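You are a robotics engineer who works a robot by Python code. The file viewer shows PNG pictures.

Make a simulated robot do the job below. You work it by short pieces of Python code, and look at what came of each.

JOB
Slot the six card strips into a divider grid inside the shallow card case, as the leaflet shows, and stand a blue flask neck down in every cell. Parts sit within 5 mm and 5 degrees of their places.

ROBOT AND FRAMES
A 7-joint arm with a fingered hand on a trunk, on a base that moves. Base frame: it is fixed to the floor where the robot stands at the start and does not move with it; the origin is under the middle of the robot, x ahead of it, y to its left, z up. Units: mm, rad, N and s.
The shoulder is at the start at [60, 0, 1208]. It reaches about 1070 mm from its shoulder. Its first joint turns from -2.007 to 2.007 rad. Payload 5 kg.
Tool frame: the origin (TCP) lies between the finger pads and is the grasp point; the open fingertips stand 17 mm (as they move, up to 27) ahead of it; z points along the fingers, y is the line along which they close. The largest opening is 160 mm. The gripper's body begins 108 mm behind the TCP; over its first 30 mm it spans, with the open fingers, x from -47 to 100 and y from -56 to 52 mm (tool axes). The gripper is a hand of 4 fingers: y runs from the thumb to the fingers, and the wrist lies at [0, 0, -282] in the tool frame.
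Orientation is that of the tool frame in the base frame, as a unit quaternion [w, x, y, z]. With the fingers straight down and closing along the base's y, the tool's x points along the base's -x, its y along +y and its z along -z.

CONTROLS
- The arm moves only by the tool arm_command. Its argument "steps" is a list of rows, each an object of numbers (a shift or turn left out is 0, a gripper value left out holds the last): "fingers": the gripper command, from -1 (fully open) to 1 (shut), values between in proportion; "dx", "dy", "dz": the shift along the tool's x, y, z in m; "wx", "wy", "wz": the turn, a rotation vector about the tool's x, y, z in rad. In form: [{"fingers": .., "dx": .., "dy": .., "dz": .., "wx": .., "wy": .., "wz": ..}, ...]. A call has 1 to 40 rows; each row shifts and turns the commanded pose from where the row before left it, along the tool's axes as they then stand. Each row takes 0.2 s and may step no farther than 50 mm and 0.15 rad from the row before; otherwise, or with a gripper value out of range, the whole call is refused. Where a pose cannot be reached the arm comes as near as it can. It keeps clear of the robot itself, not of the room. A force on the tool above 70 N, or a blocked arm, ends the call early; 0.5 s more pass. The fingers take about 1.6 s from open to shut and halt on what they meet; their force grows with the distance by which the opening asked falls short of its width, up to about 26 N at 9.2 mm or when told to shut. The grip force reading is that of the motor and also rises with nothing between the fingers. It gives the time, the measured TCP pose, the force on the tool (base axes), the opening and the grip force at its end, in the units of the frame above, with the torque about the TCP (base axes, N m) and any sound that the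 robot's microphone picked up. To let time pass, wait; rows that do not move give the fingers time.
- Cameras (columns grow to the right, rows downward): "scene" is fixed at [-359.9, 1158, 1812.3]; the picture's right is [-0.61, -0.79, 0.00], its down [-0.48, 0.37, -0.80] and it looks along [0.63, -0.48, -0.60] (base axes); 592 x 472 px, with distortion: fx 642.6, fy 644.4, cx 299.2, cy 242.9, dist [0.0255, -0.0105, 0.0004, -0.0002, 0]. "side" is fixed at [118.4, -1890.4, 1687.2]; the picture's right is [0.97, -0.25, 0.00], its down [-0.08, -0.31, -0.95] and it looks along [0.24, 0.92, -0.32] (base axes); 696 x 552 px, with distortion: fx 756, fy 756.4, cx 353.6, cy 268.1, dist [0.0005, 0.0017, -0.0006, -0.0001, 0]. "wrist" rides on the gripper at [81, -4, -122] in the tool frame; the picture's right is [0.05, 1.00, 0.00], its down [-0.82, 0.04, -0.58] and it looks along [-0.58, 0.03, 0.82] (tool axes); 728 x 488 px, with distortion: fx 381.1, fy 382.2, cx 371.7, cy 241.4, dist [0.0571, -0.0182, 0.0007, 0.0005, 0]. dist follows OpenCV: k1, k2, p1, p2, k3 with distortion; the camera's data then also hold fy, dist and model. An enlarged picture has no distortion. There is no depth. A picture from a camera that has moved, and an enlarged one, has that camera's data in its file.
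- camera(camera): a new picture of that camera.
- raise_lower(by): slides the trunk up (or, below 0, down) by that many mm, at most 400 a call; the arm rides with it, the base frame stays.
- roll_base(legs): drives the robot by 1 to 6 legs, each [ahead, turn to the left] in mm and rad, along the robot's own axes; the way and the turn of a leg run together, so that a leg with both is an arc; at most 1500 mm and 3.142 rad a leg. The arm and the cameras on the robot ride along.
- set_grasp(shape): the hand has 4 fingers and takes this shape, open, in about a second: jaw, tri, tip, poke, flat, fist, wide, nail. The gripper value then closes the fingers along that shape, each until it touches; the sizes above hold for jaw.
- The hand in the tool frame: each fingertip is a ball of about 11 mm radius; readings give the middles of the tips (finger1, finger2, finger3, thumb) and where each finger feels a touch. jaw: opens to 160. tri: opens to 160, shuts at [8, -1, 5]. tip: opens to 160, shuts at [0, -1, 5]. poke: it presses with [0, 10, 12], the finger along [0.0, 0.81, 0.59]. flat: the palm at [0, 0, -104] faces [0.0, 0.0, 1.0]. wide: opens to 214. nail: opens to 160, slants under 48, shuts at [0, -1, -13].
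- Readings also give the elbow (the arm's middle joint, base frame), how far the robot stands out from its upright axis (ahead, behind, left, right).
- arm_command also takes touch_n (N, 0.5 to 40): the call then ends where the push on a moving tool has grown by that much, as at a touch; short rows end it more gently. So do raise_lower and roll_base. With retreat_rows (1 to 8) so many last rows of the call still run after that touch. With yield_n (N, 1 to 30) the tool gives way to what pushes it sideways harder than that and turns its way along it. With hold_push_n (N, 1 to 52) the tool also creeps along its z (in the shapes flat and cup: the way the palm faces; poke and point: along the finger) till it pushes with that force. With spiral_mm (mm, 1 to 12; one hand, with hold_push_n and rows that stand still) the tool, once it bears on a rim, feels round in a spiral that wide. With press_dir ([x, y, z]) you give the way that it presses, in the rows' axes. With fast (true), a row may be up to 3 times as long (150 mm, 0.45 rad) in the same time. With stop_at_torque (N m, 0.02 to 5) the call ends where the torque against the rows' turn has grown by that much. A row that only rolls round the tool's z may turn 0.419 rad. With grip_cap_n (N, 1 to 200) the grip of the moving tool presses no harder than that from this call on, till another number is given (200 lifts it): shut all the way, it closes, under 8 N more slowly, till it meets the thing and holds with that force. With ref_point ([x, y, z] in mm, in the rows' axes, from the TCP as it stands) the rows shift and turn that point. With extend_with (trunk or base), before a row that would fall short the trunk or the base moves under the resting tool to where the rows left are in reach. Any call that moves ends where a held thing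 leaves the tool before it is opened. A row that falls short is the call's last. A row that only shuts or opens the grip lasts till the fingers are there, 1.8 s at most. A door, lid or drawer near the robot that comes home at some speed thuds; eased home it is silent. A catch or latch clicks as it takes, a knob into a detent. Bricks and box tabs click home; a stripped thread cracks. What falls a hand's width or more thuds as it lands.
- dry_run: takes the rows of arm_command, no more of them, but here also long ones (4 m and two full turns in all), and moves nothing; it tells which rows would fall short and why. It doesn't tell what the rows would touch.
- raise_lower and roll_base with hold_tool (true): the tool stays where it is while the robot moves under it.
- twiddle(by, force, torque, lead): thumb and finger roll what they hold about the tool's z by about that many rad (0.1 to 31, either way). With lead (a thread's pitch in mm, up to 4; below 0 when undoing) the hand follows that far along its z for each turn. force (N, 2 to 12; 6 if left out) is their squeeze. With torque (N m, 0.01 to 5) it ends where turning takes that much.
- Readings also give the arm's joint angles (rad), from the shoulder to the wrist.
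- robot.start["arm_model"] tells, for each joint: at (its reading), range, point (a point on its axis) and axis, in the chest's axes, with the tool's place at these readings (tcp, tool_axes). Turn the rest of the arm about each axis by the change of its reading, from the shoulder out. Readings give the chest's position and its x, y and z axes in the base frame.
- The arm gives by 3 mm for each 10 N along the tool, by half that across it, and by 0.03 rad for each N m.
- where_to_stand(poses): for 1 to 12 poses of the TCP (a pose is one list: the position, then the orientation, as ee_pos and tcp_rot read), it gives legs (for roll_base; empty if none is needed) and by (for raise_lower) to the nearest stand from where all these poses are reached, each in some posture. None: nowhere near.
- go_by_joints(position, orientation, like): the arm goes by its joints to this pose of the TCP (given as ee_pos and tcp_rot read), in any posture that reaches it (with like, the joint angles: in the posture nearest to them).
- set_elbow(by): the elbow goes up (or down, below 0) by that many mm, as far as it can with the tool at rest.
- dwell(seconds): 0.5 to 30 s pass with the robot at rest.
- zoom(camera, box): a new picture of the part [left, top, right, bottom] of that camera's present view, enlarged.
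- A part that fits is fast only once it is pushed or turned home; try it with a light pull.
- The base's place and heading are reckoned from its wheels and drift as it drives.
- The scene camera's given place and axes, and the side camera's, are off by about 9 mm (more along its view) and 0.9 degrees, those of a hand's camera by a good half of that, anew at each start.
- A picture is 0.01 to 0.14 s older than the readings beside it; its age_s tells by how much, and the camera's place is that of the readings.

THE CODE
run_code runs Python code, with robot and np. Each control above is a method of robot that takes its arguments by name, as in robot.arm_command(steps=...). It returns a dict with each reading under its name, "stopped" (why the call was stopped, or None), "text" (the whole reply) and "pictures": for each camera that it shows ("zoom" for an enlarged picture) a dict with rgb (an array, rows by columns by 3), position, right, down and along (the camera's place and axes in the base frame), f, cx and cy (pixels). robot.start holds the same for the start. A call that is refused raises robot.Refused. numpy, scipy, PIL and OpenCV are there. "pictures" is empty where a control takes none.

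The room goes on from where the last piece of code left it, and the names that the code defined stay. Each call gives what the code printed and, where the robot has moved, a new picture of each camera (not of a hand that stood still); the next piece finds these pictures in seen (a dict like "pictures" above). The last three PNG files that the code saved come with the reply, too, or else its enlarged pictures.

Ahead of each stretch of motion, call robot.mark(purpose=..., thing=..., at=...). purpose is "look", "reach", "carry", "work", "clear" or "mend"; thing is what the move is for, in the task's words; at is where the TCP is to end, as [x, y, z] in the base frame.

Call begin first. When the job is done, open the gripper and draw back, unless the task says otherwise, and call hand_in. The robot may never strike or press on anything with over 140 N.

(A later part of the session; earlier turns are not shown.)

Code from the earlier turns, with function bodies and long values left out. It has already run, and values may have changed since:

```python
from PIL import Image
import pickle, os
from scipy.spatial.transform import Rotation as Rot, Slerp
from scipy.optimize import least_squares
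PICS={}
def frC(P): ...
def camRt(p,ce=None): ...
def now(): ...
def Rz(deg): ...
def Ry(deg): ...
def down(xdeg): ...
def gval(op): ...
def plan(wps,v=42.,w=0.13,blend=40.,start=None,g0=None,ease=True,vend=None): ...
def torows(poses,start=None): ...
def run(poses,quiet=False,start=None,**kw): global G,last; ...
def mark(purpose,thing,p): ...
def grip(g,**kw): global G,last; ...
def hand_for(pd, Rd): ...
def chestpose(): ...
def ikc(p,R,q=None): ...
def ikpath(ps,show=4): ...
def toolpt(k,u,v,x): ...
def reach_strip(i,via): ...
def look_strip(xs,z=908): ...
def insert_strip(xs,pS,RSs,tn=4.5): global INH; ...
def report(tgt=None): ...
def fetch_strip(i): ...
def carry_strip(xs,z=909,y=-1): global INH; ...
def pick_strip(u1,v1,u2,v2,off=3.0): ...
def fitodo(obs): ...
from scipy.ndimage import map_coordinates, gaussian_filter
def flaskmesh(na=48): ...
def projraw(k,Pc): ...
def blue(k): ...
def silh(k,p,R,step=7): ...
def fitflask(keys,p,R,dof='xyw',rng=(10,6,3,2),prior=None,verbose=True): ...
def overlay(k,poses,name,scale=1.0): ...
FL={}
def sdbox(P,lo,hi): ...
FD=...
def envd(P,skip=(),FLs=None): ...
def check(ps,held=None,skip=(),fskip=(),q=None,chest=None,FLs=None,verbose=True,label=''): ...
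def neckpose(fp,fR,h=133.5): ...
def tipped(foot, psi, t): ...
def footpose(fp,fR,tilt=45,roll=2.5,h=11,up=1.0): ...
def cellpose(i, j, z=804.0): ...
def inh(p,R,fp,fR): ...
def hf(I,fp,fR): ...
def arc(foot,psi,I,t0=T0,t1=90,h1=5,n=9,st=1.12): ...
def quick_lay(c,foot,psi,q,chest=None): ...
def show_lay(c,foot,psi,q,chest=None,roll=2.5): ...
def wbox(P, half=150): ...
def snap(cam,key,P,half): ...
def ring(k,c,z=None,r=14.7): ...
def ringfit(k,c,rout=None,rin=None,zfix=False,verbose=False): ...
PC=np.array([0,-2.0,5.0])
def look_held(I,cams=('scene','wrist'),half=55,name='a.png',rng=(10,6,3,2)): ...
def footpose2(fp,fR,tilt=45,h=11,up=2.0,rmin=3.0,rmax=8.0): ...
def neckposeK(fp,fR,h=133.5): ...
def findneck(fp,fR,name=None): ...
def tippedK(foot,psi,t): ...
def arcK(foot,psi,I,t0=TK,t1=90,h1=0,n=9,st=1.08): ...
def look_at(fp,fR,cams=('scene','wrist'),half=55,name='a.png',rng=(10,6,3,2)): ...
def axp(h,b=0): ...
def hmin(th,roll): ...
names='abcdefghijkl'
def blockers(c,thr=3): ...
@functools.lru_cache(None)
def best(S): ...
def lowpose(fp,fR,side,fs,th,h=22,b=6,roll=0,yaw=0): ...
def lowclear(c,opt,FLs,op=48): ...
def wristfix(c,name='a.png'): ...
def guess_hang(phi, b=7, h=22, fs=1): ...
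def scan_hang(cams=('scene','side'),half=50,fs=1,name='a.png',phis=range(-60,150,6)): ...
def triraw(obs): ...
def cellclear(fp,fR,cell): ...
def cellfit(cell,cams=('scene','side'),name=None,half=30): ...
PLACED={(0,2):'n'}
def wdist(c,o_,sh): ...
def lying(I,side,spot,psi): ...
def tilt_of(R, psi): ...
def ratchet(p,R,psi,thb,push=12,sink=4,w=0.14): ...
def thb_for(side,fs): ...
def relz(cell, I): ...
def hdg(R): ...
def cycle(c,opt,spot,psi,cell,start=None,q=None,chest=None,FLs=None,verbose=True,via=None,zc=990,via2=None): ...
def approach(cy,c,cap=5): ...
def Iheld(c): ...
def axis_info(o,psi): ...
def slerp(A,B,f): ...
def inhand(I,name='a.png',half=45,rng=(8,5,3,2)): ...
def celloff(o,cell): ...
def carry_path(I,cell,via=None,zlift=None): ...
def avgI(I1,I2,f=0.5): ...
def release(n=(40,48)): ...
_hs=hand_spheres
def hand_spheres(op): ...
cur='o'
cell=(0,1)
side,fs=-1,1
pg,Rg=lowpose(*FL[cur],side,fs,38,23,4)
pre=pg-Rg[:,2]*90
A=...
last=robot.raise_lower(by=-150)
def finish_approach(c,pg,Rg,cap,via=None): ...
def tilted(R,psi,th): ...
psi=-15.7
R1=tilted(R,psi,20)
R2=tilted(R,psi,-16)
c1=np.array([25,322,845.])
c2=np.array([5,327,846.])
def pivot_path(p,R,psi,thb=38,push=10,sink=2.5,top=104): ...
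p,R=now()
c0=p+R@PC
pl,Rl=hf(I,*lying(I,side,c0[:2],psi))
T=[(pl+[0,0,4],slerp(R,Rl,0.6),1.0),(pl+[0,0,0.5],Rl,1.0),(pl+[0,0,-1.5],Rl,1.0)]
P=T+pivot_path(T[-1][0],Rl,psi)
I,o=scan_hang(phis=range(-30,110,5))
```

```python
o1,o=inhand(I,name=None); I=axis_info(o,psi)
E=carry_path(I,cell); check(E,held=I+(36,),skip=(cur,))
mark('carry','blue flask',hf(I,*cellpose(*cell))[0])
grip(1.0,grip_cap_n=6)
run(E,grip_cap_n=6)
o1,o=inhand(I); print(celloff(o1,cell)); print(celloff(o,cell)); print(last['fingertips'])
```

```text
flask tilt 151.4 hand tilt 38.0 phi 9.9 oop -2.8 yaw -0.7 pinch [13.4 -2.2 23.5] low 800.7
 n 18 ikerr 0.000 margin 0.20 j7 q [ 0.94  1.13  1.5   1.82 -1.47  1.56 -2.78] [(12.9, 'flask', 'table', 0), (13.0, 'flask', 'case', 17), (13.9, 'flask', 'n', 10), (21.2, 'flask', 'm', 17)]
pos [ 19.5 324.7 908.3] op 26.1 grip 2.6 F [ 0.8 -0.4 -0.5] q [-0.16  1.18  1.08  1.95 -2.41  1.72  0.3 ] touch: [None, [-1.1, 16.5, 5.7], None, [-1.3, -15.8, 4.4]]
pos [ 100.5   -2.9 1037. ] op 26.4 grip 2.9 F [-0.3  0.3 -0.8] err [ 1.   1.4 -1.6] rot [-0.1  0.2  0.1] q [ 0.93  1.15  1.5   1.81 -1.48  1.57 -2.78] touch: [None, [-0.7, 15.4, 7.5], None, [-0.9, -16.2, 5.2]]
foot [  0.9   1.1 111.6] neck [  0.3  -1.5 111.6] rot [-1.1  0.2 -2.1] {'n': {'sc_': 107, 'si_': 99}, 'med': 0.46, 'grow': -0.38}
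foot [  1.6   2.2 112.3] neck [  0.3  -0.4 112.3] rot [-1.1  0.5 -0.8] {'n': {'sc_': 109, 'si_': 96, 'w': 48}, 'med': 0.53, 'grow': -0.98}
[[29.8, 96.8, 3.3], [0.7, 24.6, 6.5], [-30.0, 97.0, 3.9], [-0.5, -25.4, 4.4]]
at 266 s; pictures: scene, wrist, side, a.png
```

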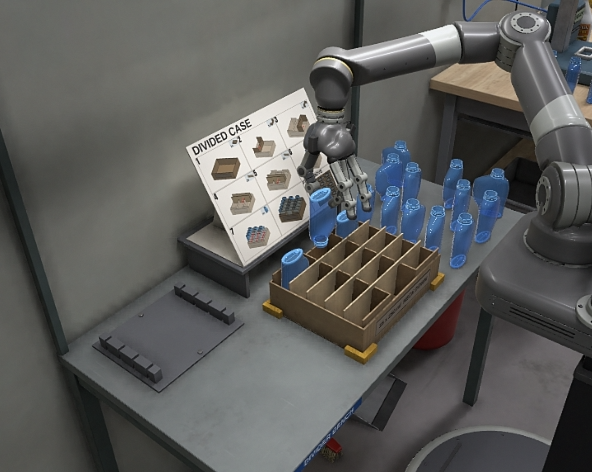

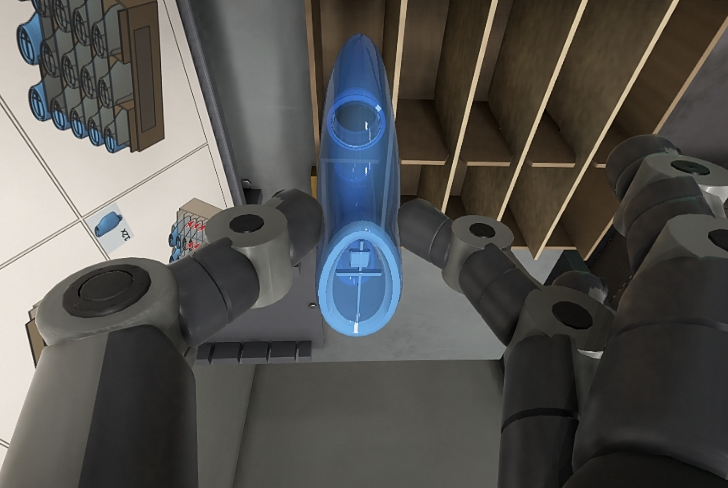

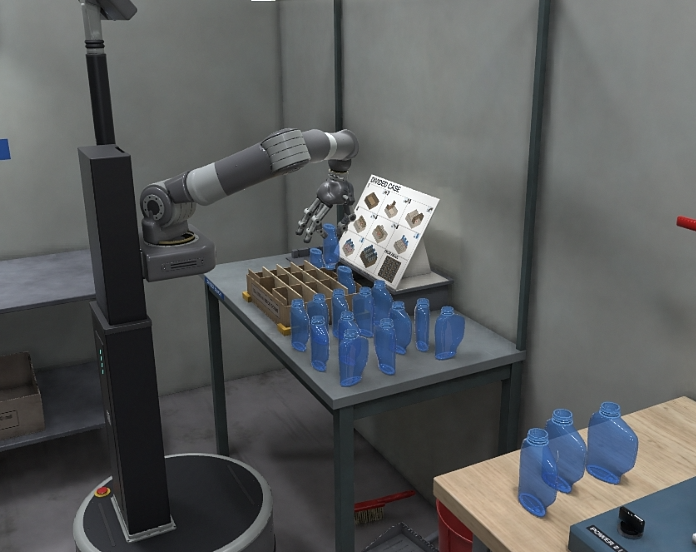

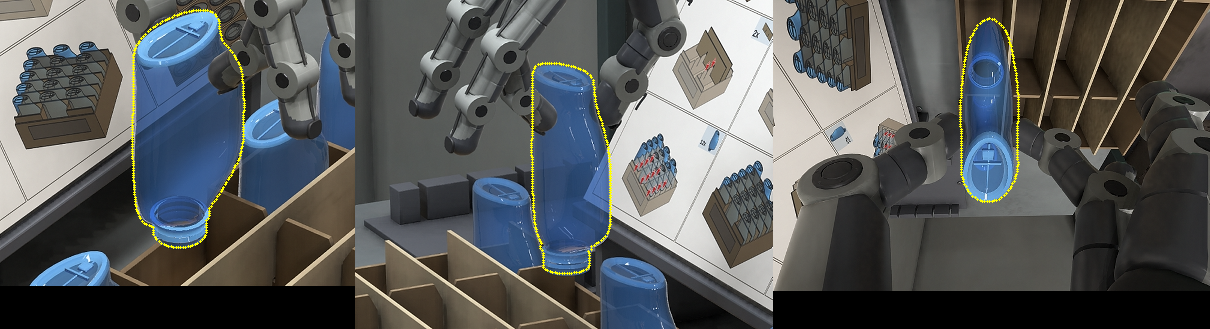

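```python
def hand_spheres(op):
    S=_hs(op)
    if op<40: S=np.r_[S,[[30,97,3.5,11.5],[-30,97,3.5,11.5]]]
    return S
def relz(cell,I,marg=2.0):
    cp,cR=cellpose(*cell); S=np.r_[hand_spheres(44),hand_spheres(36)]; F={k:FL[k] for k in PLACED.values()}
    for dz in np.arange(1.5,80,1.):
        p,R=hf(I,cp+[0,0,dz],cR); P=p+S[:,:3]@R.T; D=envd(P,(),F)
        if min((v-S[:,3]).min() for v in D.values())>marg: return dz
    return 80
def insert(I,cell,dz=None):
    cp,cR=cellpose(*cell); dz=relz(cell,I) if dz is None else dz; pf,Rf=hf(I,cp+[0,0,dz],cR); print('release at',dz)
    F=plan([(hf(I,cp+[0,0,95],cR)[0],Rf,1.0,8),(pf,Rf,1.0)],v=18,w=0.09,vend=4.)
    check(F,held=I+(36,),skip=(cur,),fskip=('case',))
    print('cell clearance',min(min(cellclear(p_+R_@I[0],R_@I[1],cell)) for p_,R_,g in F))
    run(F)
I=avgI(inh(*now(),*o1[:2]),inh(*now(),*o[:2]))
print(relz(cell,I))
insert(I,cell,dz=2.5)
release()
def cellfit2(cell,name=None,half=30,cams=('scene','side')):
    cp,cR=cellpose(*cell); keys=[]
    for c in cams: snap(c,c[:2]+'_',cp+[0,0,-15],half); keys.append(c[:2]+'_')
    o=fitflask(keys,cp+[0,0,1.5],cR,dof='xyw',rng=(6,4,2),verbose=False)
    print('cell',cell,'off',(o[0]-cp).round(1),'yaw',np.degrees(Rot.from_matrix(o[1]@cR.T).as_rotvec())[2].round(1),o[2])
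    if name:
        ims=[]
        for k in keys: overlay(k,[o[:2]],'tmp.png',0.6); ims.append(np.array(Image.open('tmp.png')))
        H=max(i.shape[0] for i in ims); Image.fromarray(np.concatenate([np.pad(i,((0,H-i.shape[0]),(0,0),(0,0))) for i in ims],1)).save(name); os.remove('tmp.png')
    return o
o=cellfit2(cell,name='a.png'); FL[cur]=o[:2]; PLACED[cell]=cur
for cc in [(0,0),(0,2)]: cellfit2(cc)
```

```text
1.5
release at 2.5
 n 9 ikerr 0.000 margin 0.21 j7 q [ 0.91  1.3   1.36  1.86 -1.6   1.4  -2.71] [(6.5, 'flask', 'table', 8), (6.6, 'hand', 'case', 8), (12.1, 'flask', 'm', 8), (12.9, 'flask', 'n', 8)]
cell clearance 2.3
pos [ 99.7  -4.2 926.9] op 26.9 grip 2.7 F [-0.8 -0.  -0.7] err [ 0.  -0.1 -0.4] rot [-0.1  0.1 -0.1] q [ 0.91  1.3   1.36  1.85 -1.6   1.41 -2.71] touch: [None, [-0.9, 15.8, 7.2], None, [-2.0, -15.9, 5.2]]
pos [ 99.5  -4.2 927.4] op 47.0 grip 0.1 F [ 0.   0.2 -0.7] err [-0.2  0.1  0.5] rot [ 0.1 -0.1 -0.1] q [ 0.91  1.3   1.36  1.85 -1.6   1.41 -2.71]
cell (0, 1) off [ 0.  -2.9  1.5] yaw -0.9 {'n': {'sc_': 70, 'si_': 43}, 'med': 0.38, 'grow': -0.97}
cell (0, 0) off [1.2 4.6 1.5] yaw 3.2 {'n': {'sc_': 34, 'si_': 70}, 'med': 0.39, 'grow': -1.4}
cell (0, 2) off [ 1.9 -3.4  1.5] yaw -2.1 {'n': {'sc_': 79, 'si_': 8}, 'med': 0.28, 'grow': -1.72}
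at 270 s; pictures: scene, wrist, side, a.png
```

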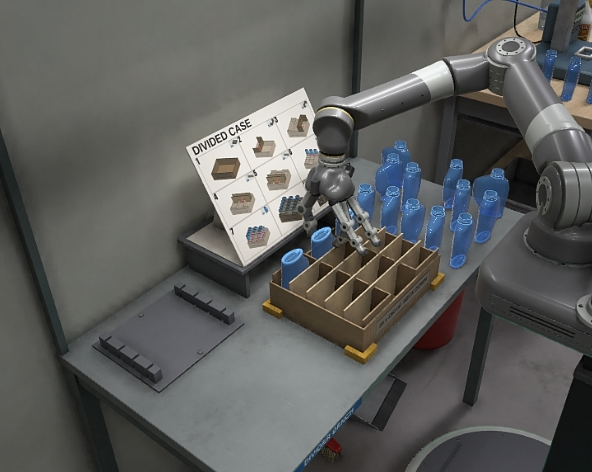

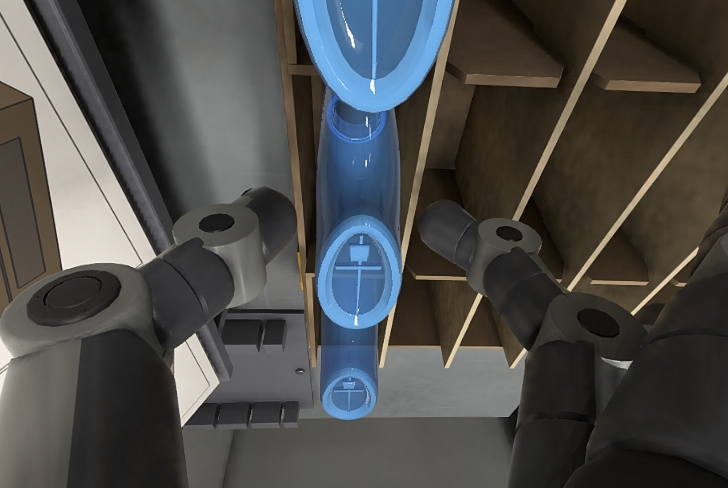

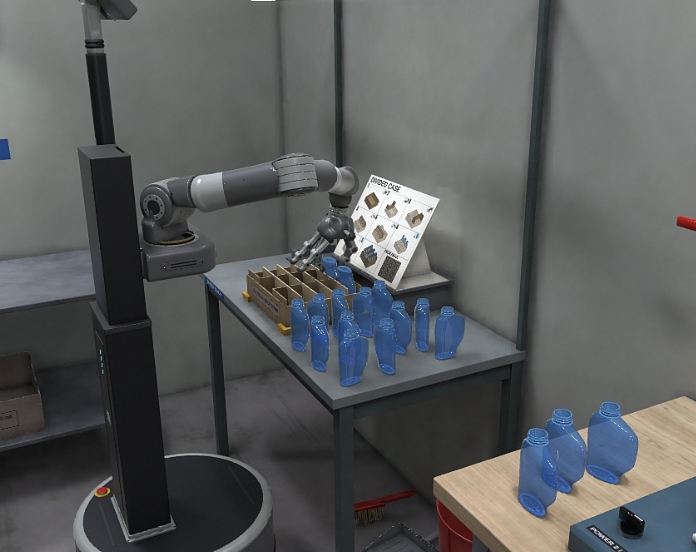

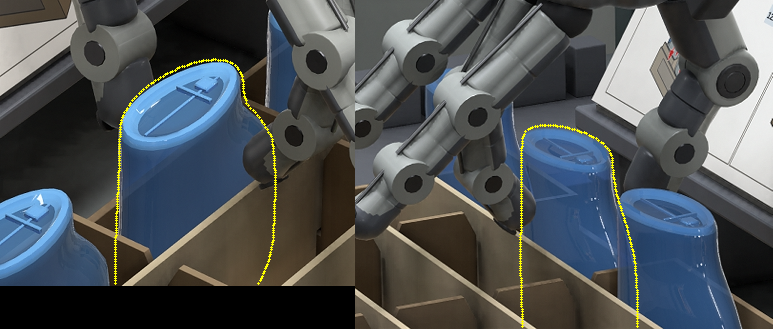

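```python
AIN=[26.5,11.5]
def footedges(k,c,yaw,ab,rg):
    g=gaussian_filter(PICS[k]['rgb'].astype(float)[...,1],0.9); a=np.linspace(0,2*np.pi,72,endpoint=False); Q=Rz(yaw)
    C=np.c_[ab[1]*np.sin(a),ab[0]*np.cos(a),0*a]; N=np.c_[np.sin(a)/ab[1],np.cos(a)/ab[0],0*a]; N/=np.linalg.norm(N,axis=1)[:,None]
    ts=np.linspace(-rg,rg,25); uv=projraw(k,c+(C[:,None,:]+N[:,None,:]*ts[None,:,None])@Q.T); pr=map_coordinates(g,[uv[...,1],uv[...,0]],order=1,mode='nearest')
    bl=map_coordinates(blue(k),[uv[:,12,1],uv[:,12,0]],order=1,mode='constant')
    d=np.gradient(pr,axis=1); j=d.argmax(1); ok=(j>0)&(j<24)&(d.max(1)>0.35*np.median(d.max(1)))&(bl>0.5)
    u0=projraw(k,c+C@Q.T); tg_=np.roll(u0,-1,0)-np.roll(u0,1,0); nr=np.c_[tg_[:,1],-tg_[:,0]]; nr/=np.linalg.norm(nr,axis=1)[:,None]
    mm=np.linalg.norm(frC(c)-camRt(PICS[k])[1])/PICS[k]['f']
    return a[ok],uv[np.arange(72),j][ok],nr[ok],mm
def footfit(keys,c,yaw=0.,free='xyw',ab=None,rgs=(3.5,2.2,1.3,1.0)):
    x=np.r_[c,yaw,AIN if ab is None else ab]; sel={'xyw':[0,1,3],'xyzw':[0,1,2,3],'xywab':[0,1,3,4,5],'all':[0,1,2,3,4,5]}[free]
    for rg in rgs:
        E={k:footedges(k,x[:3],x[3],x[4:],rg) for k in keys}
        def f(d):
            y=x.copy(); y[sel]+=d; Q=Rz(y[3])
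            return np.concatenate([((projraw(k,y[:3]+np.c_[y[5]*np.sin(a),y[4]*np.cos(a),0*a]@Q.T)-tg)*nr).sum(1)*mm for k,(a,tg,nr,mm) in E.items() if len(a)])
        s=least_squares(f,np.zeros(len(sel)),loss='cauchy',f_scale=0.3); x[sel]+=s.x
    return x,round(float(np.median(np.abs(s.fun))),2),[len(E[k][0]) for k in keys]
def footdraw(k,x,sc=0.6):
    im=Image.fromarray(PICS[k]['rgb']); from PIL import ImageDraw; d=ImageDraw.Draw(im); a=np.linspace(0,2*np.pi,40,endpoint=False)
    for u,v in projraw(k,x[:3]+np.c_[x[5]*np.sin(a),x[4]*np.cos(a),0*a]@Rz(x[3]).T): d.ellipse([u-1.3,v-1.3,u+1.3,v+1.3],fill=(255,255,0))
    return np.array(im.resize((int(im.width*sc),int(im.height*sc)),Image.LANCZOS))
def savecat(ims,name,ax=1):
    H=max(i.shape[1-ax] for i in ims); Image.fromarray(np.concatenate([np.pad(i,((0,H-i.shape[0]),(0,0),(0,0)) if ax==1 else ((0,0),(0,H-i.shape[1]),(0,0))) for i in ims],ax)).save(name)
ims=[]
for cc,y0 in [((0,2),-3),((0,1),-3),((0,0),4)]:
    cp=cellpose(*cc)[0]; snap('scene','sc_',cp,24); snap('side','si_',cp,24)
    x,r,n=footfit(['sc_'],cp+[1,y0,1.0],free='xywab'); print(cc,(x[:3]-cp).round(1),x[3:].round(1),r,n)
    x2,r,n=footfit(['sc_','si_'],x[:3],x[3],free='all',ab=x[4:],rgs=(2.2,1.3,1.)); print('    both',(x2[:3]-cp).round(1),x2[3:].round(1),r,n)
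    ims.append(np.concatenate([footdraw('sc_',x2,0.7)[:320,:400],footdraw('si_',x2,0.6)[:320,:400]],0))
savecat(ims,'a.png')
```

```text
(0, 2) [-2.5  1.8  1. ] [-0.8 24.8 10.3] 0.13 [67]
    both [-1.7  0.9  0.1] [-0.7 24.9 10.4] 0.15 [67, 3]
(0, 1) [ 0.4 -3.8  1. ] [-3.2 26.6 11.5] 0.12 [47]
    both [ 0.8 -4.4  0.4] [-3.2 26.4 11.7] 0.15 [48, 30]
(0, 0) [ 1.9 -6.9  1. ] [71.6 39.7 55.8] 0.07 [11]
    both [ 4.1 -6.8  1.2] [67.  42.3 58.7] 0.15 [14, 15]
at 270 s; pictures: a.png
```

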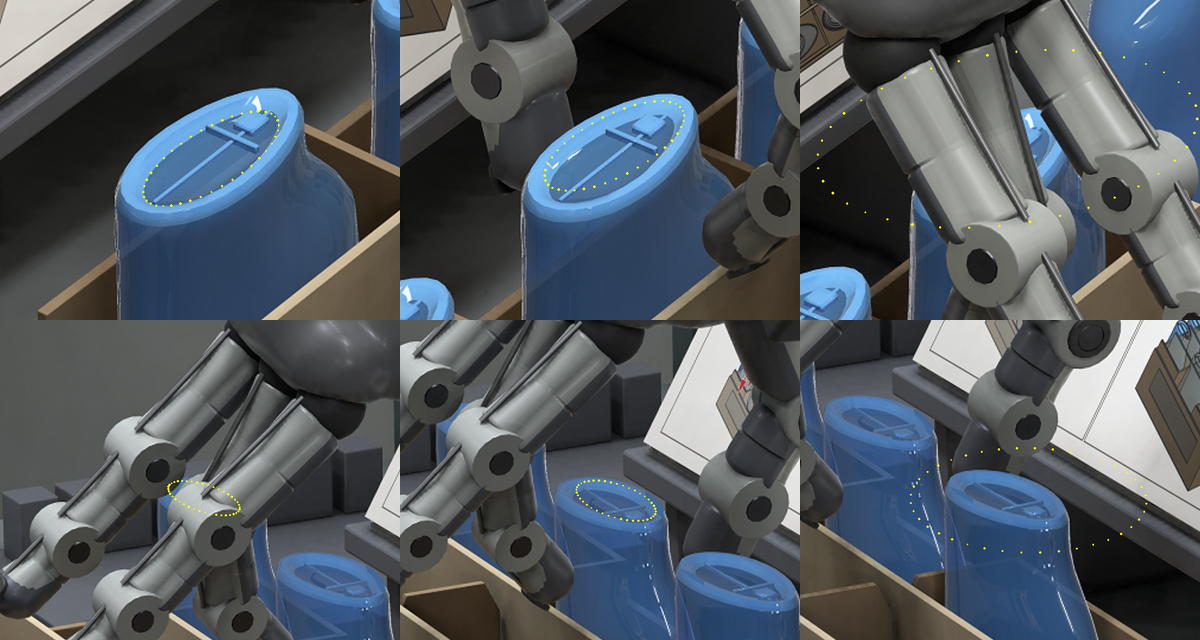

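```python
AIN=[33.5,17.2]
def footedges(k,c,yaw,ab,rg):
    g=gaussian_filter(PICS[k]['rgb'].astype(float)[...,2]+PICS[k]['rgb'].astype(float)[...,1]-PICS[k]['rgb'].astype(float)[...,0]*0.8,0.9); a=np.linspace(0,2*np.pi,72,endpoint=False); Q=Rz(yaw)
    C=np.c_[ab[1]*np.sin(a),ab[0]*np.cos(a),0*a]; u0=projraw(k,c+C@Q.T); tg_=np.roll(u0,-1,0)-np.roll(u0,1,0); nr=np.c_[tg_[:,1],-tg_[:,0]]; nr/=np.linalg.norm(nr,axis=1)[:,None]
    if ((u0-u0.mean(0))*nr).sum()<0: nr=-nr
    mm=np.linalg.norm(frC(c)-camRt(PICS[k])[1])/PICS[k]['f']; ts=np.linspace(-rg,rg,31)/mm; uv=u0[:,None,:]+nr[:,None,:]*ts[None,:,None]
    pr=map_coordinates(g,[uv[...,1],uv[...,0]],order=1,mode='nearest'); bl=map_coordinates(blue(k),[uv[:,0,1],uv[:,0,0]],order=1,mode='constant')
    d=-np.gradient(pr,axis=1)/(2*rg/30); j=d.argmax(1); ok=(j>0)&(j<30)&(d.max(1)>7)&(bl>0.5)
    return a[ok],uv[np.arange(72),j][ok],nr[ok],mm
ims=[]
for cc,y0 in [((0,2),-2),((0,1),-3),((0,0),4)]:
    cp=cellpose(*cc)[0]; snap('scene','sc_',cp,24); snap('side','si_',cp,24)
    ks={2:['sc_'],1:['sc_','si_'],0:['si_']}[cc[1]]
    for fr in (['xyw','xywab']+(['xyzw','all'] if len(ks)>1 else [])):
        x,r,n=footfit(ks,cp+[1,y0,-1.5],free=fr); print(cc,fr,(x[:3]-cp).round(1),x[3:].round(1),r,n)
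    ims.append(np.concatenate([footdraw('sc_',x,0.7)[:320,:400],footdraw('si_',x,0.6)[:320,:400]],0))
savecat(ims,'a.png')
```

```text
(0, 2) xyw [ 0.4 -1.  -1.5] [ 1.2 33.5 17.2] 0.21 [60]
(0, 2) xywab [ 0.3 -0.9 -1.5] [ 2.6 34.6 17.5] 0.19 [70]
(0, 1) xyw [-0.6 -0.3 -1.5] [ 1.9 33.5 17.2] 0.39 [59, 49]
(0, 1) xywab [-0.8 -2.1 -1.5] [ 1.3 35.5 17.9] 0.19 [60, 45]
(0, 1) xyzw [ 0.3 -1.4 -2.5] [ 1.6 33.5 17.2] 0.32 [58, 51]
(0, 1) all [ 0.  -2.  -2.1] [ 3.2 34.8 17.7] 0.22 [72, 42]
(0, 0) xyw [-0.2  1.4 -1.5] [ 4.1 33.5 17.2] 0.24 [53]
(0, 0) xywab [ 1.   4.5 -1.5] [-3.6 35.9 17.9] 0.16 [68]
at 270 s; pictures: a.png
```

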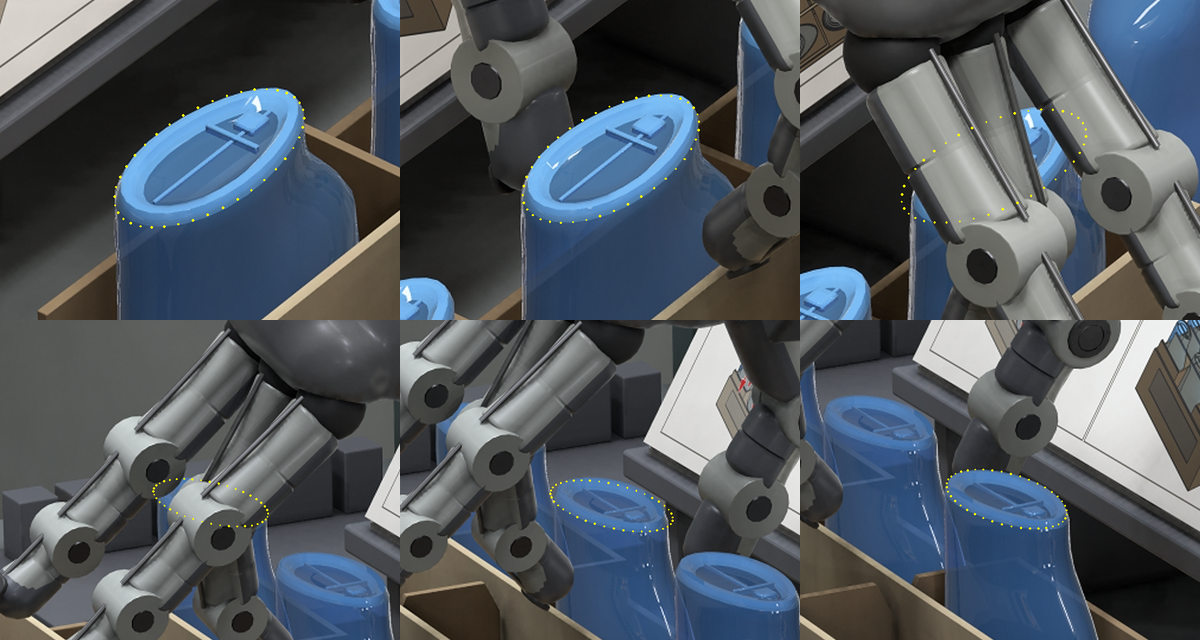

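```python
AIN=[34.7,17.6]
def cellmeas(cell,cams=('scene','side'),draw=False,half=24):
    cp=cellpose(*cell)[0]; keys=[]
    for c in cams: snap(c,c[:2]+'_',cp,half); keys.append(c[:2]+'_')
    x,r,n=footfit(keys,cp+[0,0,-2.1],rgs=(5,3.5,2.2,1.3,1.0)); print('cell',cell,'off',(x[:2]-cp[:2]).round(1),'yaw %.1f'%x[3],r,n)
    return x,([footdraw(k,x,0.5)[:230,:290] for k in keys] if draw else None)
for c,cc,d in (('n',(0,2),(0.8,-1.4)),('o',(0,1),(0,-2)),('m',(0,0),(1,2.5))): FL[c]=(cellpose(*cc)[0]+[*d,0.4],cellpose(*cc)[1])
q=np.array(last['joint angles'])
for xy in [(0,0),(-99,0),(-99,-109),(50,-109),(-100,-300),(-100,-500),(10,-500),(150,-430)]:
    P=plan([(np.array([99,0,1030.]),down(180),0.4),(np.array([*xy,1000.]),down(180),0.4)]); qq=check(P,q=q,verbose=False)[0]
    print(xy,qq.round(2),'heading range %.0f..%.0f'%(180-np.degrees(3-qq[6]),180+np.degrees(3+qq[6])))
print(last["joints allow a turn about the tool's z of"])
```

```text
(0, 0) [ 1.    1.1   1.53  2.19 -1.63  1.51 -0.89] heading range -43..301
(-99, 0) [ 1.15  1.09  1.66  2.47 -1.62  1.48 -0.72] heading range -33..311
(-99, -109) [ 1.49  1.08  1.66  2.47 -1.62  1.48 -1.05] heading range -52..291
(50, -109) [ 1.16  1.1   1.47  2.04 -1.63  1.52 -1.21] heading range -61..283
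(-100, -300) [ 1.84  1.07  1.55  2.26 -1.61  1.48 -1.64] heading range -86..258
(-100, -500) [ 1.84  1.11  1.37  1.79 -1.59  1.54 -2.18] heading range -117..227
(10, -500) [ 1.54  1.14  1.29  1.52 -1.59  1.59 -2.18] heading range -117..227
(150, -430) [ 1.17  1.2   1.22  1.23 -1.6   1.66 -2.11] heading range -113..231
[5.76, -0.175]
at 270 s; pictures: none, as the robot has not moved
```

```python
sh=np.array([-418,-57,1208.])
def bh(c): return np.degrees(np.arctan2(FL[c][1][1,0],FL[c][1][0,0]))
def Hpick(c,o_): 
    H=bh(c)+o_[4]+(180 if o_[1]==1 else 0); return (H+115)%360-115
def wdist2(c,o_):
    side,fs,th,roll,yaw=o_; p,R=lowpose(*FL[c],side,fs,th,hmin(th,roll),6,roll,yaw)
    return max(np.linalg.norm(p-R[:,2]*(282+d)-sh) for d in (0,40))
BL={}
for c in names:
    BL[c]=[(o_,b) for o_,b in blockers(c) if wdist2(c,o_)<765 and o_[2]<60 and abs((270 if o_[1]==1 else 90)-Hpick(c,o_))<215]
    d={}
    for o_,b in BL[c]:
        if not any(b2<b for _,b2 in BL[c]): d.setdefault(''.join(sorted(b)),[]).append(o_)
    print(c,round(bh(c)),{k:v[:3] for k,v in d.items()})
best.cache_clear(); print(best(frozenset(names)))
```

```text
a 1 {'bc': [(-1, -1, 38, 0, 8)]}
b 69 {'ac': [(-1, 1, 38, 0, -8), (-1, -1, 38, 0, -8), (-1, -1, 50, 3, -8)]}
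c -83 {'be': [(-1, 1, 38, 0, 0), (-1, -1, 38, 0, 0)], 'ejk': [(-1, -1, 38, 0, 8)], 'def': [(-1, -1, 50, 3, 0)]}
d -80 {}
e 99 {}
f -95 {'deg': [(1, 1, 38, 0, 0), (1, 1, 38, 0, 8)], 'eghj': [(1, -1, 38, 0, -8), (1, -1, 38, 0, 0), (1, -1, 50, 3, -8)]}
g 102 {'efhj': [(-1, -1, 38, 0, -8), (-1, -1, 38, 0, 0), (-1, -1, 38, 0, 8)]}
h -87 {'i': [(1, -1, 38, 0, -8)]}
i -90 {'jl': [(1, 1, 38, 0, -8), (1, 1, 50, 3, -8), (1, -1, 38, 0, -8)], 'h': [(-1, -1, 38, 0, 8)]}
j -78 {'ikl': [(1, 1, 38, 0, -8), (1, 1, 50, 3, -8), (1, -1, 38, 0, -8)], 'ckl': [(1, 1, 38, 0, 0), (1, 1, 38, 0, 8), (1, 1, 50, 3, 0)], 'fgi': [(-1, 1, 38, 0, -8)], 'hi': [(-1, -1, 38, 0, 8)]}
k 92 {'cj': [(1, -1, 38, 0, 8)]}
l 15 {'': [(-1, -1, 38, 0, 8), (-1, -1, 50, 3, 8)]}
(5, (('l', (-1, -1, 38, 0, 8)), ('a', 'neck'), ('d', 'neck'), ('e', 'neck'), ('f', 'neck'), ('c', (-1, -1, 50, 3, 0)), ('b', (-1, 1, 38, 0, -8)), ('h', 'neck'), ('i', (-1, -1, 38, 0, 8)), ('j', (-1, -1, 38, 0, 8)), ('g', (-1, -1, 38, 0, -8)), ('k', (1, -1, 38, 0, -8))))
at 270 s; pictures: none, as the robot has not moved
```

```python
def split(R,H):  # R = Rz(H) @ rest
    return Rz(-H)@R
def mixH(R0,H0,R1,H1,f,ft=None): return Rz(H0+(H1-H0)*f)@slerp(split(R0,H0),split(R1,H1),f if ft is None else ft)
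def near(H,ref): return ref+(H-ref+180)%360-180
HC=270.  # current unwrapped heading
def legs(p0,R0,H0,p1,R1,H1,g,bow=None,n=None,bl=60):
    n=n or max(1,int(np.ceil(abs(H1-H0)/70)),3 if bow is not None else 1); out=[]
    for i in range(1,n+1):
        f=i/n; out.append((p0+(p1-p0)*f+(0 if bow is None else np.array(bow)*4*f*(1-f)),mixH(R0,H0,R1,H1,f),g,bl))
    return out
def transit(start,H0,pre,Rg,H1,ztop=1005,back=25,bow=None,g0=None):
    p,R=start; p0=p-R[:,2]*15; p0[2]=max(p0[2]+25,ztop-10); p1=pre-Rg[:,2]*back; p1[2]=max(ztop,p1[2])
    return plan([(p0,R,gval(50),30)]+legs(p0,R,H0,p1,Rg,H1,gval(50),bow)+[(pre,Rg,gval(50))],start=start,g0=gval(48) if g0 is None else g0,v=45,w=0.145)
TL={-1:63.,1:78.}; BP={-1:0.,1:11.}
def tolean(start,H0,I,side,fs,spot,psi,zc,bow=None,back=0):
    pg,Rg=start; pl,Rl=hf(I,*lying(I,side,spot,psi)); H1=psi+(0 if side*fs==1 else 180); 
    H1=near(H1,H0) if not isinstance(zc,tuple) else zc[1]; zc=zc[0] if isinstance(zc,tuple) else zc
    if zc is None:
        w=[(pg+[0,0,10],Rg,1.0,8)]+[((pg+pl)/2+[0,0,22],mixH(Rg,H0,Rl,H1,0.5),1.0,50)]
    else:
        p0=np.r_[pg[:2],zc]; p1=np.r_[pl[:2],zc-15]; w=[(p0,Rg,1.0,55)]+legs(p0,Rg,H0,p1,mixH(Rg,H0,Rl,H1,1,0.55),H1,1.0,bow)
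    C=plan(w+[(pl+[0,0,10],Rl,1.0,8),(pl+[0,0,-1],Rl,1.0)],start=start,g0=1.0,v=42,w=0.14)
    return C[:-1]+[(pl+[0,0,2.5],Rl,1.0),C[-1]],H1
THB=24
def pivot2(p,R,psi,side): return pivot_path(p,R,psi,thb=THB,push=10,sink=2 if side==-1 else 5,top=106)
def carry2(start,H0,I,cell,fs,bow=None):
    cp,cR=cellpose(*cell); po,Rf=hf(I,cp+[0,0,113],cR); p,R=start; top=hf(I,cp+[0,0,168],cR)[0]; H1=270 if fs==1 else 90
    p0=np.r_[p[:2],top[2]-15]; R0=mixH(R,H0,Rf,H1,0.1,0.7)
    return plan([(p0,R0,1.0,70)]+legs(p0,R0,H0+(H1-H0)*0.1,top,Rf,H1,1.0,bow,bl=40)+[(po,Rf,1.0)],start=start,g0=1.0,v=42,w=0.14),H1
def simtail(c,start,H,I,side,fs,spot,psi,cell,zc,q,FLs,bowC=None,bowE=None,verbose=True):
    C,H=tolean(start,H,I,side,fs,spot,psi,zc,bowC); D=pivot2(*C[-1][:2],psi,side); res=[]
    q,e,m,cl=check(C,held=I+(36,),skip=(c,),fskip=('table',),q=q,FLs=FLs,verbose=verbose,label='C'); res.append((e,m,cl))
    q,e,m,cl=check([(a,b,gval(41)) for a,b,g in D],skip=(c,),q=q,FLs=FLs,verbose=verbose,label='D'); res.append((e,m,cl))
    c0=D[-1][0]+D[-1][1]@PC; worst=(99,'')
    for t in (75,90,105,120,135,150):
        fR=Rz(psi)@Ry(t) if side==-1 else Rz(psi+180)@Ry(-t); X=(FD[::3]-[7,0,22])@fR.T; X=X+[c0[0],c0[1],800-X[:,2].min()]
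        worst=min([worst,(round(min(X[:,0].min()+184,590-np.abs(X[:,1]).max())),'edge')]+[(round(d.min()),k) for k,d in envd(X,(c,'table'),FLs).items()])
    if verbose: print('  swing',worst)
    res.append((0,9,worst[0]))
    I2=guess_hang(180-150-THB if side*fs==-1 else -(180-150-THB),b=8,h=22,fs=fs)
    E,H=carry2(D[-1][:2],H,I2,cell,fs,bowE); q,e,m,cl=check(E,held=I2+(36,),skip=(c,),fskip=('table',),q=q,FLs=FLs,verbose=verbose,label='E'); res.append((e,m,cl))
    cp,cR=cellpose(*cell); dz=relz(cell,I2); F=plan([hf(I2,cp+[0,0,dz],cR)+(1.0,)],start=E[-1][:2],g0=1.0,v=25); q,e,m,cl=check(F,skip=(c,),q=q,FLs=FLs,verbose=verbose,label='F dz %.0f'%dz)
    return res,q,F[-1][:2],H
def simlow(c,opt,spot,psi,cell,zc,H1=None,h=22,start=None,H0=None,q=None,FLs=None,bowA=None,bowC=None,bowE=None,verbose=True,pred=90,up=0):
    FLs=FL if FLs is None else FLs; start=now() if start is None else start; H0=HC if H0 is None else H0; side,fs,th,roll,yaw=opt
    pg,Rg=lowpose(*FLs[c],side,fs,th,h,BP[side],roll,yaw); H1=Hpick(c,opt) if H1 is None else H1; pre=pg-Rg[:,2]*pred+[0,0,up]
    A=transit(start,H0,pre,Rg,H1,bow=bowA); q=check(A,q=q,FLs=FLs,verbose=verbose,label='A')[0]
    B=plan([(pg,Rg,gval(48))],start=(pre,Rg),g0=gval(50),v=20); q=check(B,q=q,skip=(c,),FLs=FLs,verbose=verbose,label='B')[0]
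    I=inh(pg,Rg,FLs[c][0],Rz(yaw)@FLs[c][1])
    out=simtail(c,(pg,Rg),H1,I,side,fs,spot,psi,cell,zc,q,FLs,bowC,bowE,verbose)
    return dict(c=c,opt=opt,A=A,pg=pg,Rg=Rg,H=H1,spot=spot,psi=psi,cell=cell,zc=zc,bowC=bowC,bowE=bowE,out=out)
for th,yaw in ((38,8),(45,8),(50,5),(55,3),(60,0)):
    d=lowclear('l',(-1,-1,th,0,yaw),FL); p_,R_=lowpose(*FL['l'],-1,-1,th,21,0,0,yaw); S=hand_spheres(48); print(th,yaw,sorted((round((v-S[:,3]).min(),1),k) for k,v in envd(p_+S[:,:3]@R_.T,('l',)).items())[:3])
cy=simlow('l',(-1,-1,50,0,4),(-30,290),90,(1,2),990,h=21,bowC=(60,0,0))
```

```text
38 8 [(np.float64(9.5), 'table'), (np.float64(10.5), 'i'), (np.float64(57.8), 'j')]
45 8 [(np.float64(9.5), 'table'), (np.float64(16.0), 'i'), (np.float64(58.0), 'j')]
50 5 [(np.float64(9.6), 'table'), (np.float64(15.2), 'i'), (np.float64(56.4), 'j')]
55 3 [(np.float64(9.6), 'table'), (np.float64(15.5), 'i'), (np.float64(55.4), 'j')]
60 0 [(np.float64(9.7), 'table'), (np.float64(14.3), 'i'), (np.float64(53.9), 'j')]
A n 37 ikerr 0.018 margin 0.00 j1 q [ 1.92  1.09  0.55  1.66  0.2   0.98 -0.95] [(6.4, 'hand', 'o', 0), (21.2, 'hand', 'case', 0)]
B n 7 ikerr 0.000 margin 0.05 j1 q [ 1.82  1.21  0.57  1.64  0.28  0.8  -0.92] [(9.6, 'hand', 'table', 6), (13.9, 'hand', 'i', 6)]
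C n 30 ikerr 0.000 margin 0.10 j1 q [-0.79  0.87  0.03  1.7  -0.49  0.88  0.79] [(9.1, 'hand', 'o', 18), (11.8, 'hand', 'n', 21), (12.9, 'hand', 'm', 16), (14.1, 'hand', 'i', 0)]
D n 14 ikerr 0.000 margin 0.49 j4 q [-0.03  0.72  0.62  2.08 -0.19  0.28  0.53] [(23.3, 'hand', 'table', 6), (24.7, 'hand', 'case', 6)]
  swing (99, '')
E n 12 ikerr 0.000 margin 0.50 j4 q [-0.11  0.42  0.34  1.89 -0.58  1.08  0.33] [(13.0, 'flask', 'case', 11), (14.5, 'flask', 'n', 11)]
F dz 36 n 6 ikerr 0.000 margin 0.64 j4 q [-0.14  0.55  0.3   1.93 -0.6   0.89  0.46] [(14.7, 'hand', 'n', 5)]
at 270 s; pictures: none, as the robot has not moved
```

```python
def dry(P):
    t=robot.dry_run(steps=torows(P[:40]))['text']; ok=t.startswith('every row'); 
    if not ok: print(t[:500])
    return ok
def runlong(P,**kw):
    for i in range(0,len(P),40):
        run(P[i:i+40],**kw); assert not last['stopped']
def dolow(cy,cap=4):
    global cur,HC
    cur=cy['c']; assert dry(cy['A'])
    mark('clear','blue flask',cy['A'][2][0]); mark('reach','blue flask',cy['pg'])
    runlong(cy['A']); HC=cy['H']
    finish_approach(cur,cy['pg'],cy['Rg'],cap,via=cy.get('via'))
def nopic(): Image.new('RGB',(8,8)).save('a.png')
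cy=simlow('l',(-1,-1,50,0,4),(-30,290),90,(1,2),1012,h=20,bowC=(50,0,0),bowA=(30,0,0))
dolow(cy); nopic()
```

```text
A n 37 ikerr 0.013 margin 0.00 j1 q [ 1.92  1.09  0.55  1.66  0.2   0.98 -0.95] [(6.4, 'hand', 'o', 0), (21.3, 'hand', 'case', 0)]
B n 7 ikerr 0.000 margin 0.05 j1 q [ 1.82  1.21  0.57  1.64  0.28  0.8  -0.92] [(8.6, 'hand', 'table', 6), (14.0, 'hand', 'i', 6)]
C n 31 ikerr 0.000 margin 0.09 j1 q [-0.71  0.88  0.13  1.7  -0.61  0.9   0.86] [(14.0, 'hand', 'i', 0), (19.8, 'hand', 'table', 30)]
D n 14 ikerr 0.000 margin 0.49 j4 q [ 0.01  0.74  0.68  2.08 -0.34  0.29  0.66] [(22.9, 'hand', 'table', 6), (24.5, 'hand', 'case', 6)]
  swing (99, '')
E n 12 ikerr 0.000 margin 0.50 j4 q [-0.    0.44  0.48  1.89 -0.66  1.1   0.38] [(13.0, 'flask', 'case', 11), (14.5, 'flask', 'n', 11)]
F dz 36 n 6 ikerr 0.000 margin 0.64 j4 q [-0.04  0.57  0.43  1.93 -0.7   0.92  0.52] [(14.7, 'hand', 'n', 5)]
pos [-170.9 -555.5  879.8] op 47.8 grip 0.1 F [ 0.1 -0.4 -0.5] err [ 0.8 -1.4 -1.4] rot [0.3 0.  0.4] q [ 1.7   1.02  0.27  1.64  0.46  1.12 -1.18]
flask [-107.4 -523.6  800.1] moved [-3.9  5.   0. ] [0.  0.  4.2] {'n': {'w': 49}, 'med': 0.28, 'grow': -0.16}
wrist offset in tool [-1.3 -6.  -1.5] {'n': {'w': 49}, 'med': 0.28, 'grow': -0.16}
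pos [-107.4 -527.8  823.4] op 47.8 grip 0.1 F [-0.2  0.1  0. ] err [0.3 0.2 0.1] rot [-0.1 -0.3 -0. ] q [ 1.63  1.13  0.32  1.66  0.6   0.94 -1.19]
pos [-107.5 -528.   823.8] op 28.8 grip 3.6 F [-0.3 -0.8 -0.7] q [ 1.63  1.12  0.32  1.66  0.6   0.94 -1.19] touch: [None, [-0.3, 18.6, 6.9], None, [-0.9, -17.2, 2.8]]
pinch [-0.1  3.9 20.5] [[29.9, 113.8, -5.7], [0.2, 26.5, 6.9], [-30.3, 116.1, -7.4], [0.4, -27.0, 4.1]]
at 281 s; pictures: scene, wrist, side, a.png
```

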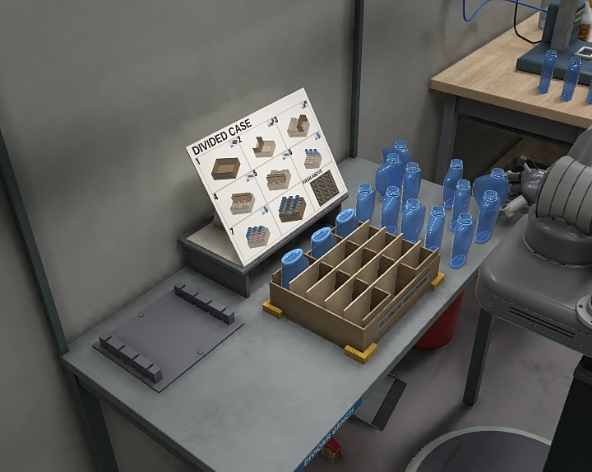

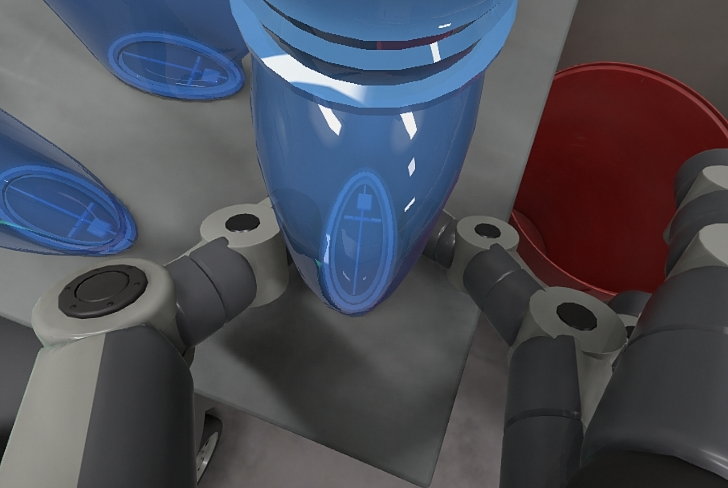

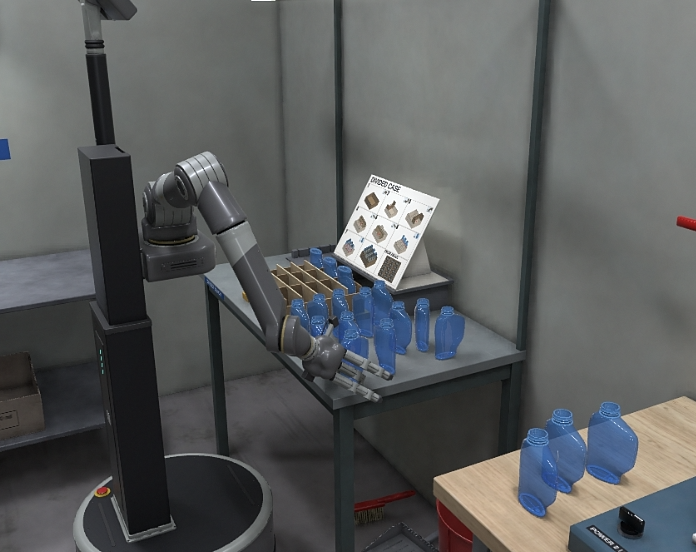

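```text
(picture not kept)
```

```python
def dopivot(cy,I=None):
    global HC
    side,fs=cy['opt'][:2]; I=Iheld(cur) if I is None else I
    C,H=tolean(now(),HC,I,side,fs,cy['spot'],cy['psi'],cy['zc'],cy['bowC'])
    q,e,m,cl=check(C,held=I+(36,),skip=(cur,),fskip=('table',)); assert cl>1.5
    assert dry(C)
    mark('carry','blue flask',C[-1][0]); runlong(C,grip_cap_n=4); HC=H
    p,R=now(); D=pivot2(p,R,cy['psi'],side)
    mark('work','blue flask',D[-1][0]); runlong(D,grip_cap_n=2)
    return hangcheck(cy)
def hangcheck(cy):
    side,fs=cy['opt'][:2]; sg=1 if side*fs==-1 else -1
    I,o=scan_hang(phis=[sg*x for x in range(-25,100,5)],fs=fs,name=None)
    o1,o=inhand(I); I=axis_info(o,cy['psi']); return I
I=dopivot(cy)
```

```text
n 31 ikerr 0.000 margin 0.16 j4 q [-0.71  0.89  0.1   1.67 -0.53  0.94  0.72] [(11.7, 'hand', 'i', 0), (14.7, 'hand', 'table', 30)]
pos [-27.5 291.1 842. ] op 28.6 grip 3.7 F [-0.5 -0.4  1.6] err [ 0.3 -0.1  0.2] rot [0.2 0.4 0.2] q [-0.69  0.89  0.12  1.66 -0.54  0.94  0.71] touch: [None, [0.5, 18.2, 6.1], None, [-0.8, -16.0, 2.7]]
pos [-27.8 305.3 911.1] op 27.8 grip 2.4 F [-0.2 -0.1  1. ] err [-0.3 -0.7  0.6] rot [-0.3 -0.4 -0.4] q [ 0.01  0.75  0.66  2.04 -0.22  0.37  0.45] touch: [None, [0.0, 16.4, 5.6], None, [1.9, -16.2, 4.6]]
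flask [-23.7 302.9 926.2] moved [ 5.4  2.  -2.5] [-0.1  0.8  3.6] {'n': {'sc_': 106, 'si_': 46}, 'med': 0.4, 'grow': -1.14}
guess -10 phi -9.8 out-of-plane -2.7 yaw 2.6 pinch [ 6.8  5.  19.3]
flask tilt 146.6 hand tilt 23.8 phi 10.0 oop -2.4 yaw -1.4 pinch [ 6.   2.8 18.8] low 800.1
at 290 s; pictures: scene, wrist, side, a.png
```

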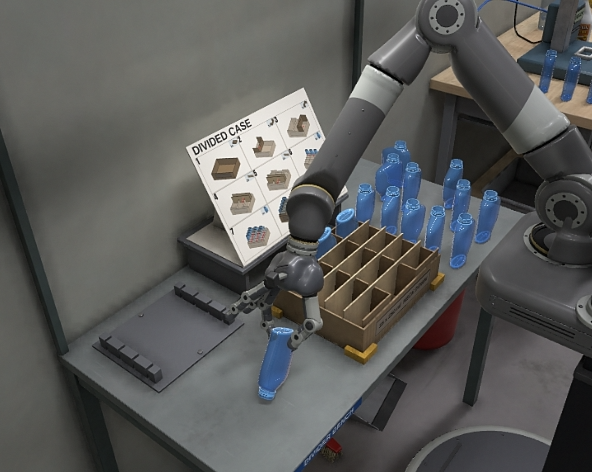

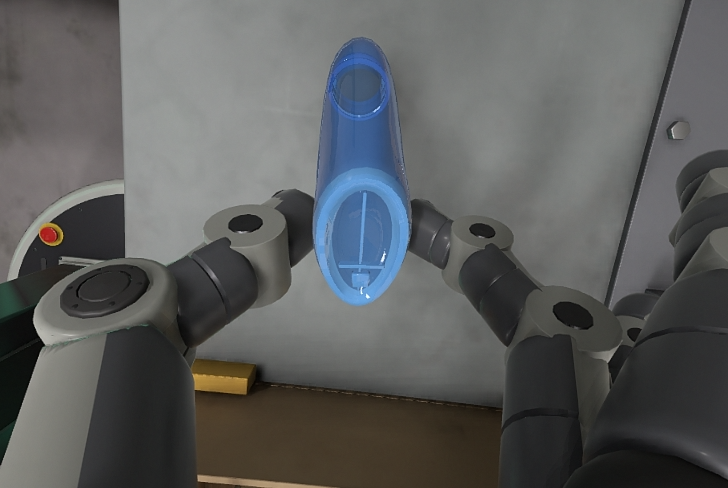

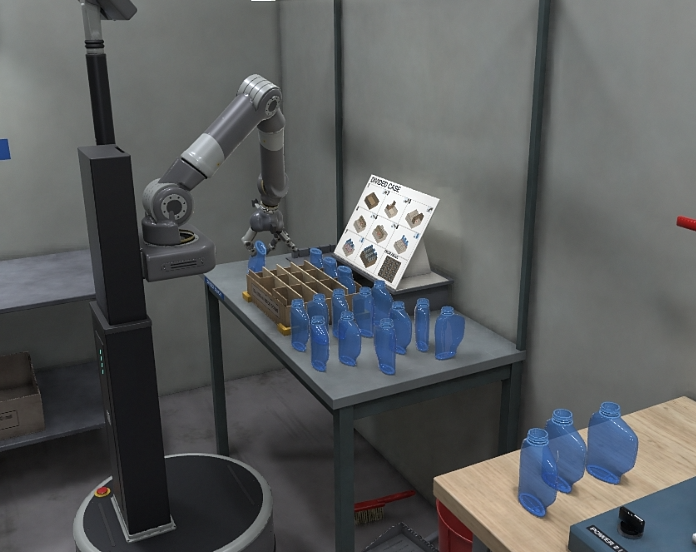

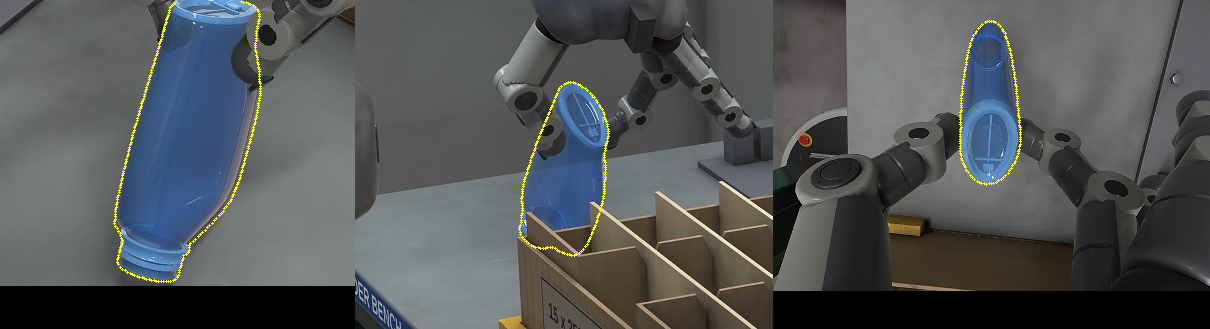

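```python
def docarry(cy,I):
    global HC
    cell=cy['cell']; E,H=carry2(now(),HC,I,cell,cy['opt'][1],cy['bowE'])
    q,e,m,cl=check(E,held=I+(36,),skip=(cur,),fskip=('table',)); assert cl>3
    assert dry(E)
    mark('carry','blue flask',hf(I,*cellpose(*cell))[0]); runlong(E,grip_cap_n=5); HC=H
    o1,o=inhand(I); print(celloff(o1,cell)); print(celloff(o,cell))
    I=avgI(inh(*now(),*o1[:2]),inh(*now(),*o[:2])); print('release at',relz(cell,I)); return I
I=docarry(cy,I)
```

```text
n 12 ikerr 0.000 margin 0.53 j4 q [-0.17  0.4   0.32  1.91 -0.67  1.08  0.4 ] [(13.0, 'flask', 'case', 11), (14.5, 'flask', 'n', 11)]
pos [  49.6  114.7 1042.1] op 26.4 grip 4.6 F [0.3 0.5 0.4] err [ 1.   0.9 -1.1] rot [0.3 0.3 0.3] q [-0.16  0.41  0.34  1.9  -0.67  1.09  0.4 ] touch: [None, [0.0, 17.3, 5.8], None, [-0.8, -17.2, 4.2]]
foot [  0.3   1.7 112.7] neck [ -0.4 -18.5 114.1] rot [-8.3  0.1 -2.1] {'n': {'sc_': 74, 'si_': 92}, 'med': 0.28, 'grow': -0.09}
foot [  0.5   2.7 112.3] neck [ -0.6 -18.8 113.9] rot [-8.8  0.4 -1.1] {'n': {'sc_': 77, 'si_': 90, 'w': 50}, 'med': 0.48, 'grow': -0.45}
release at 33.5
at 293 s; pictures: scene, wrist, side, a.png
```

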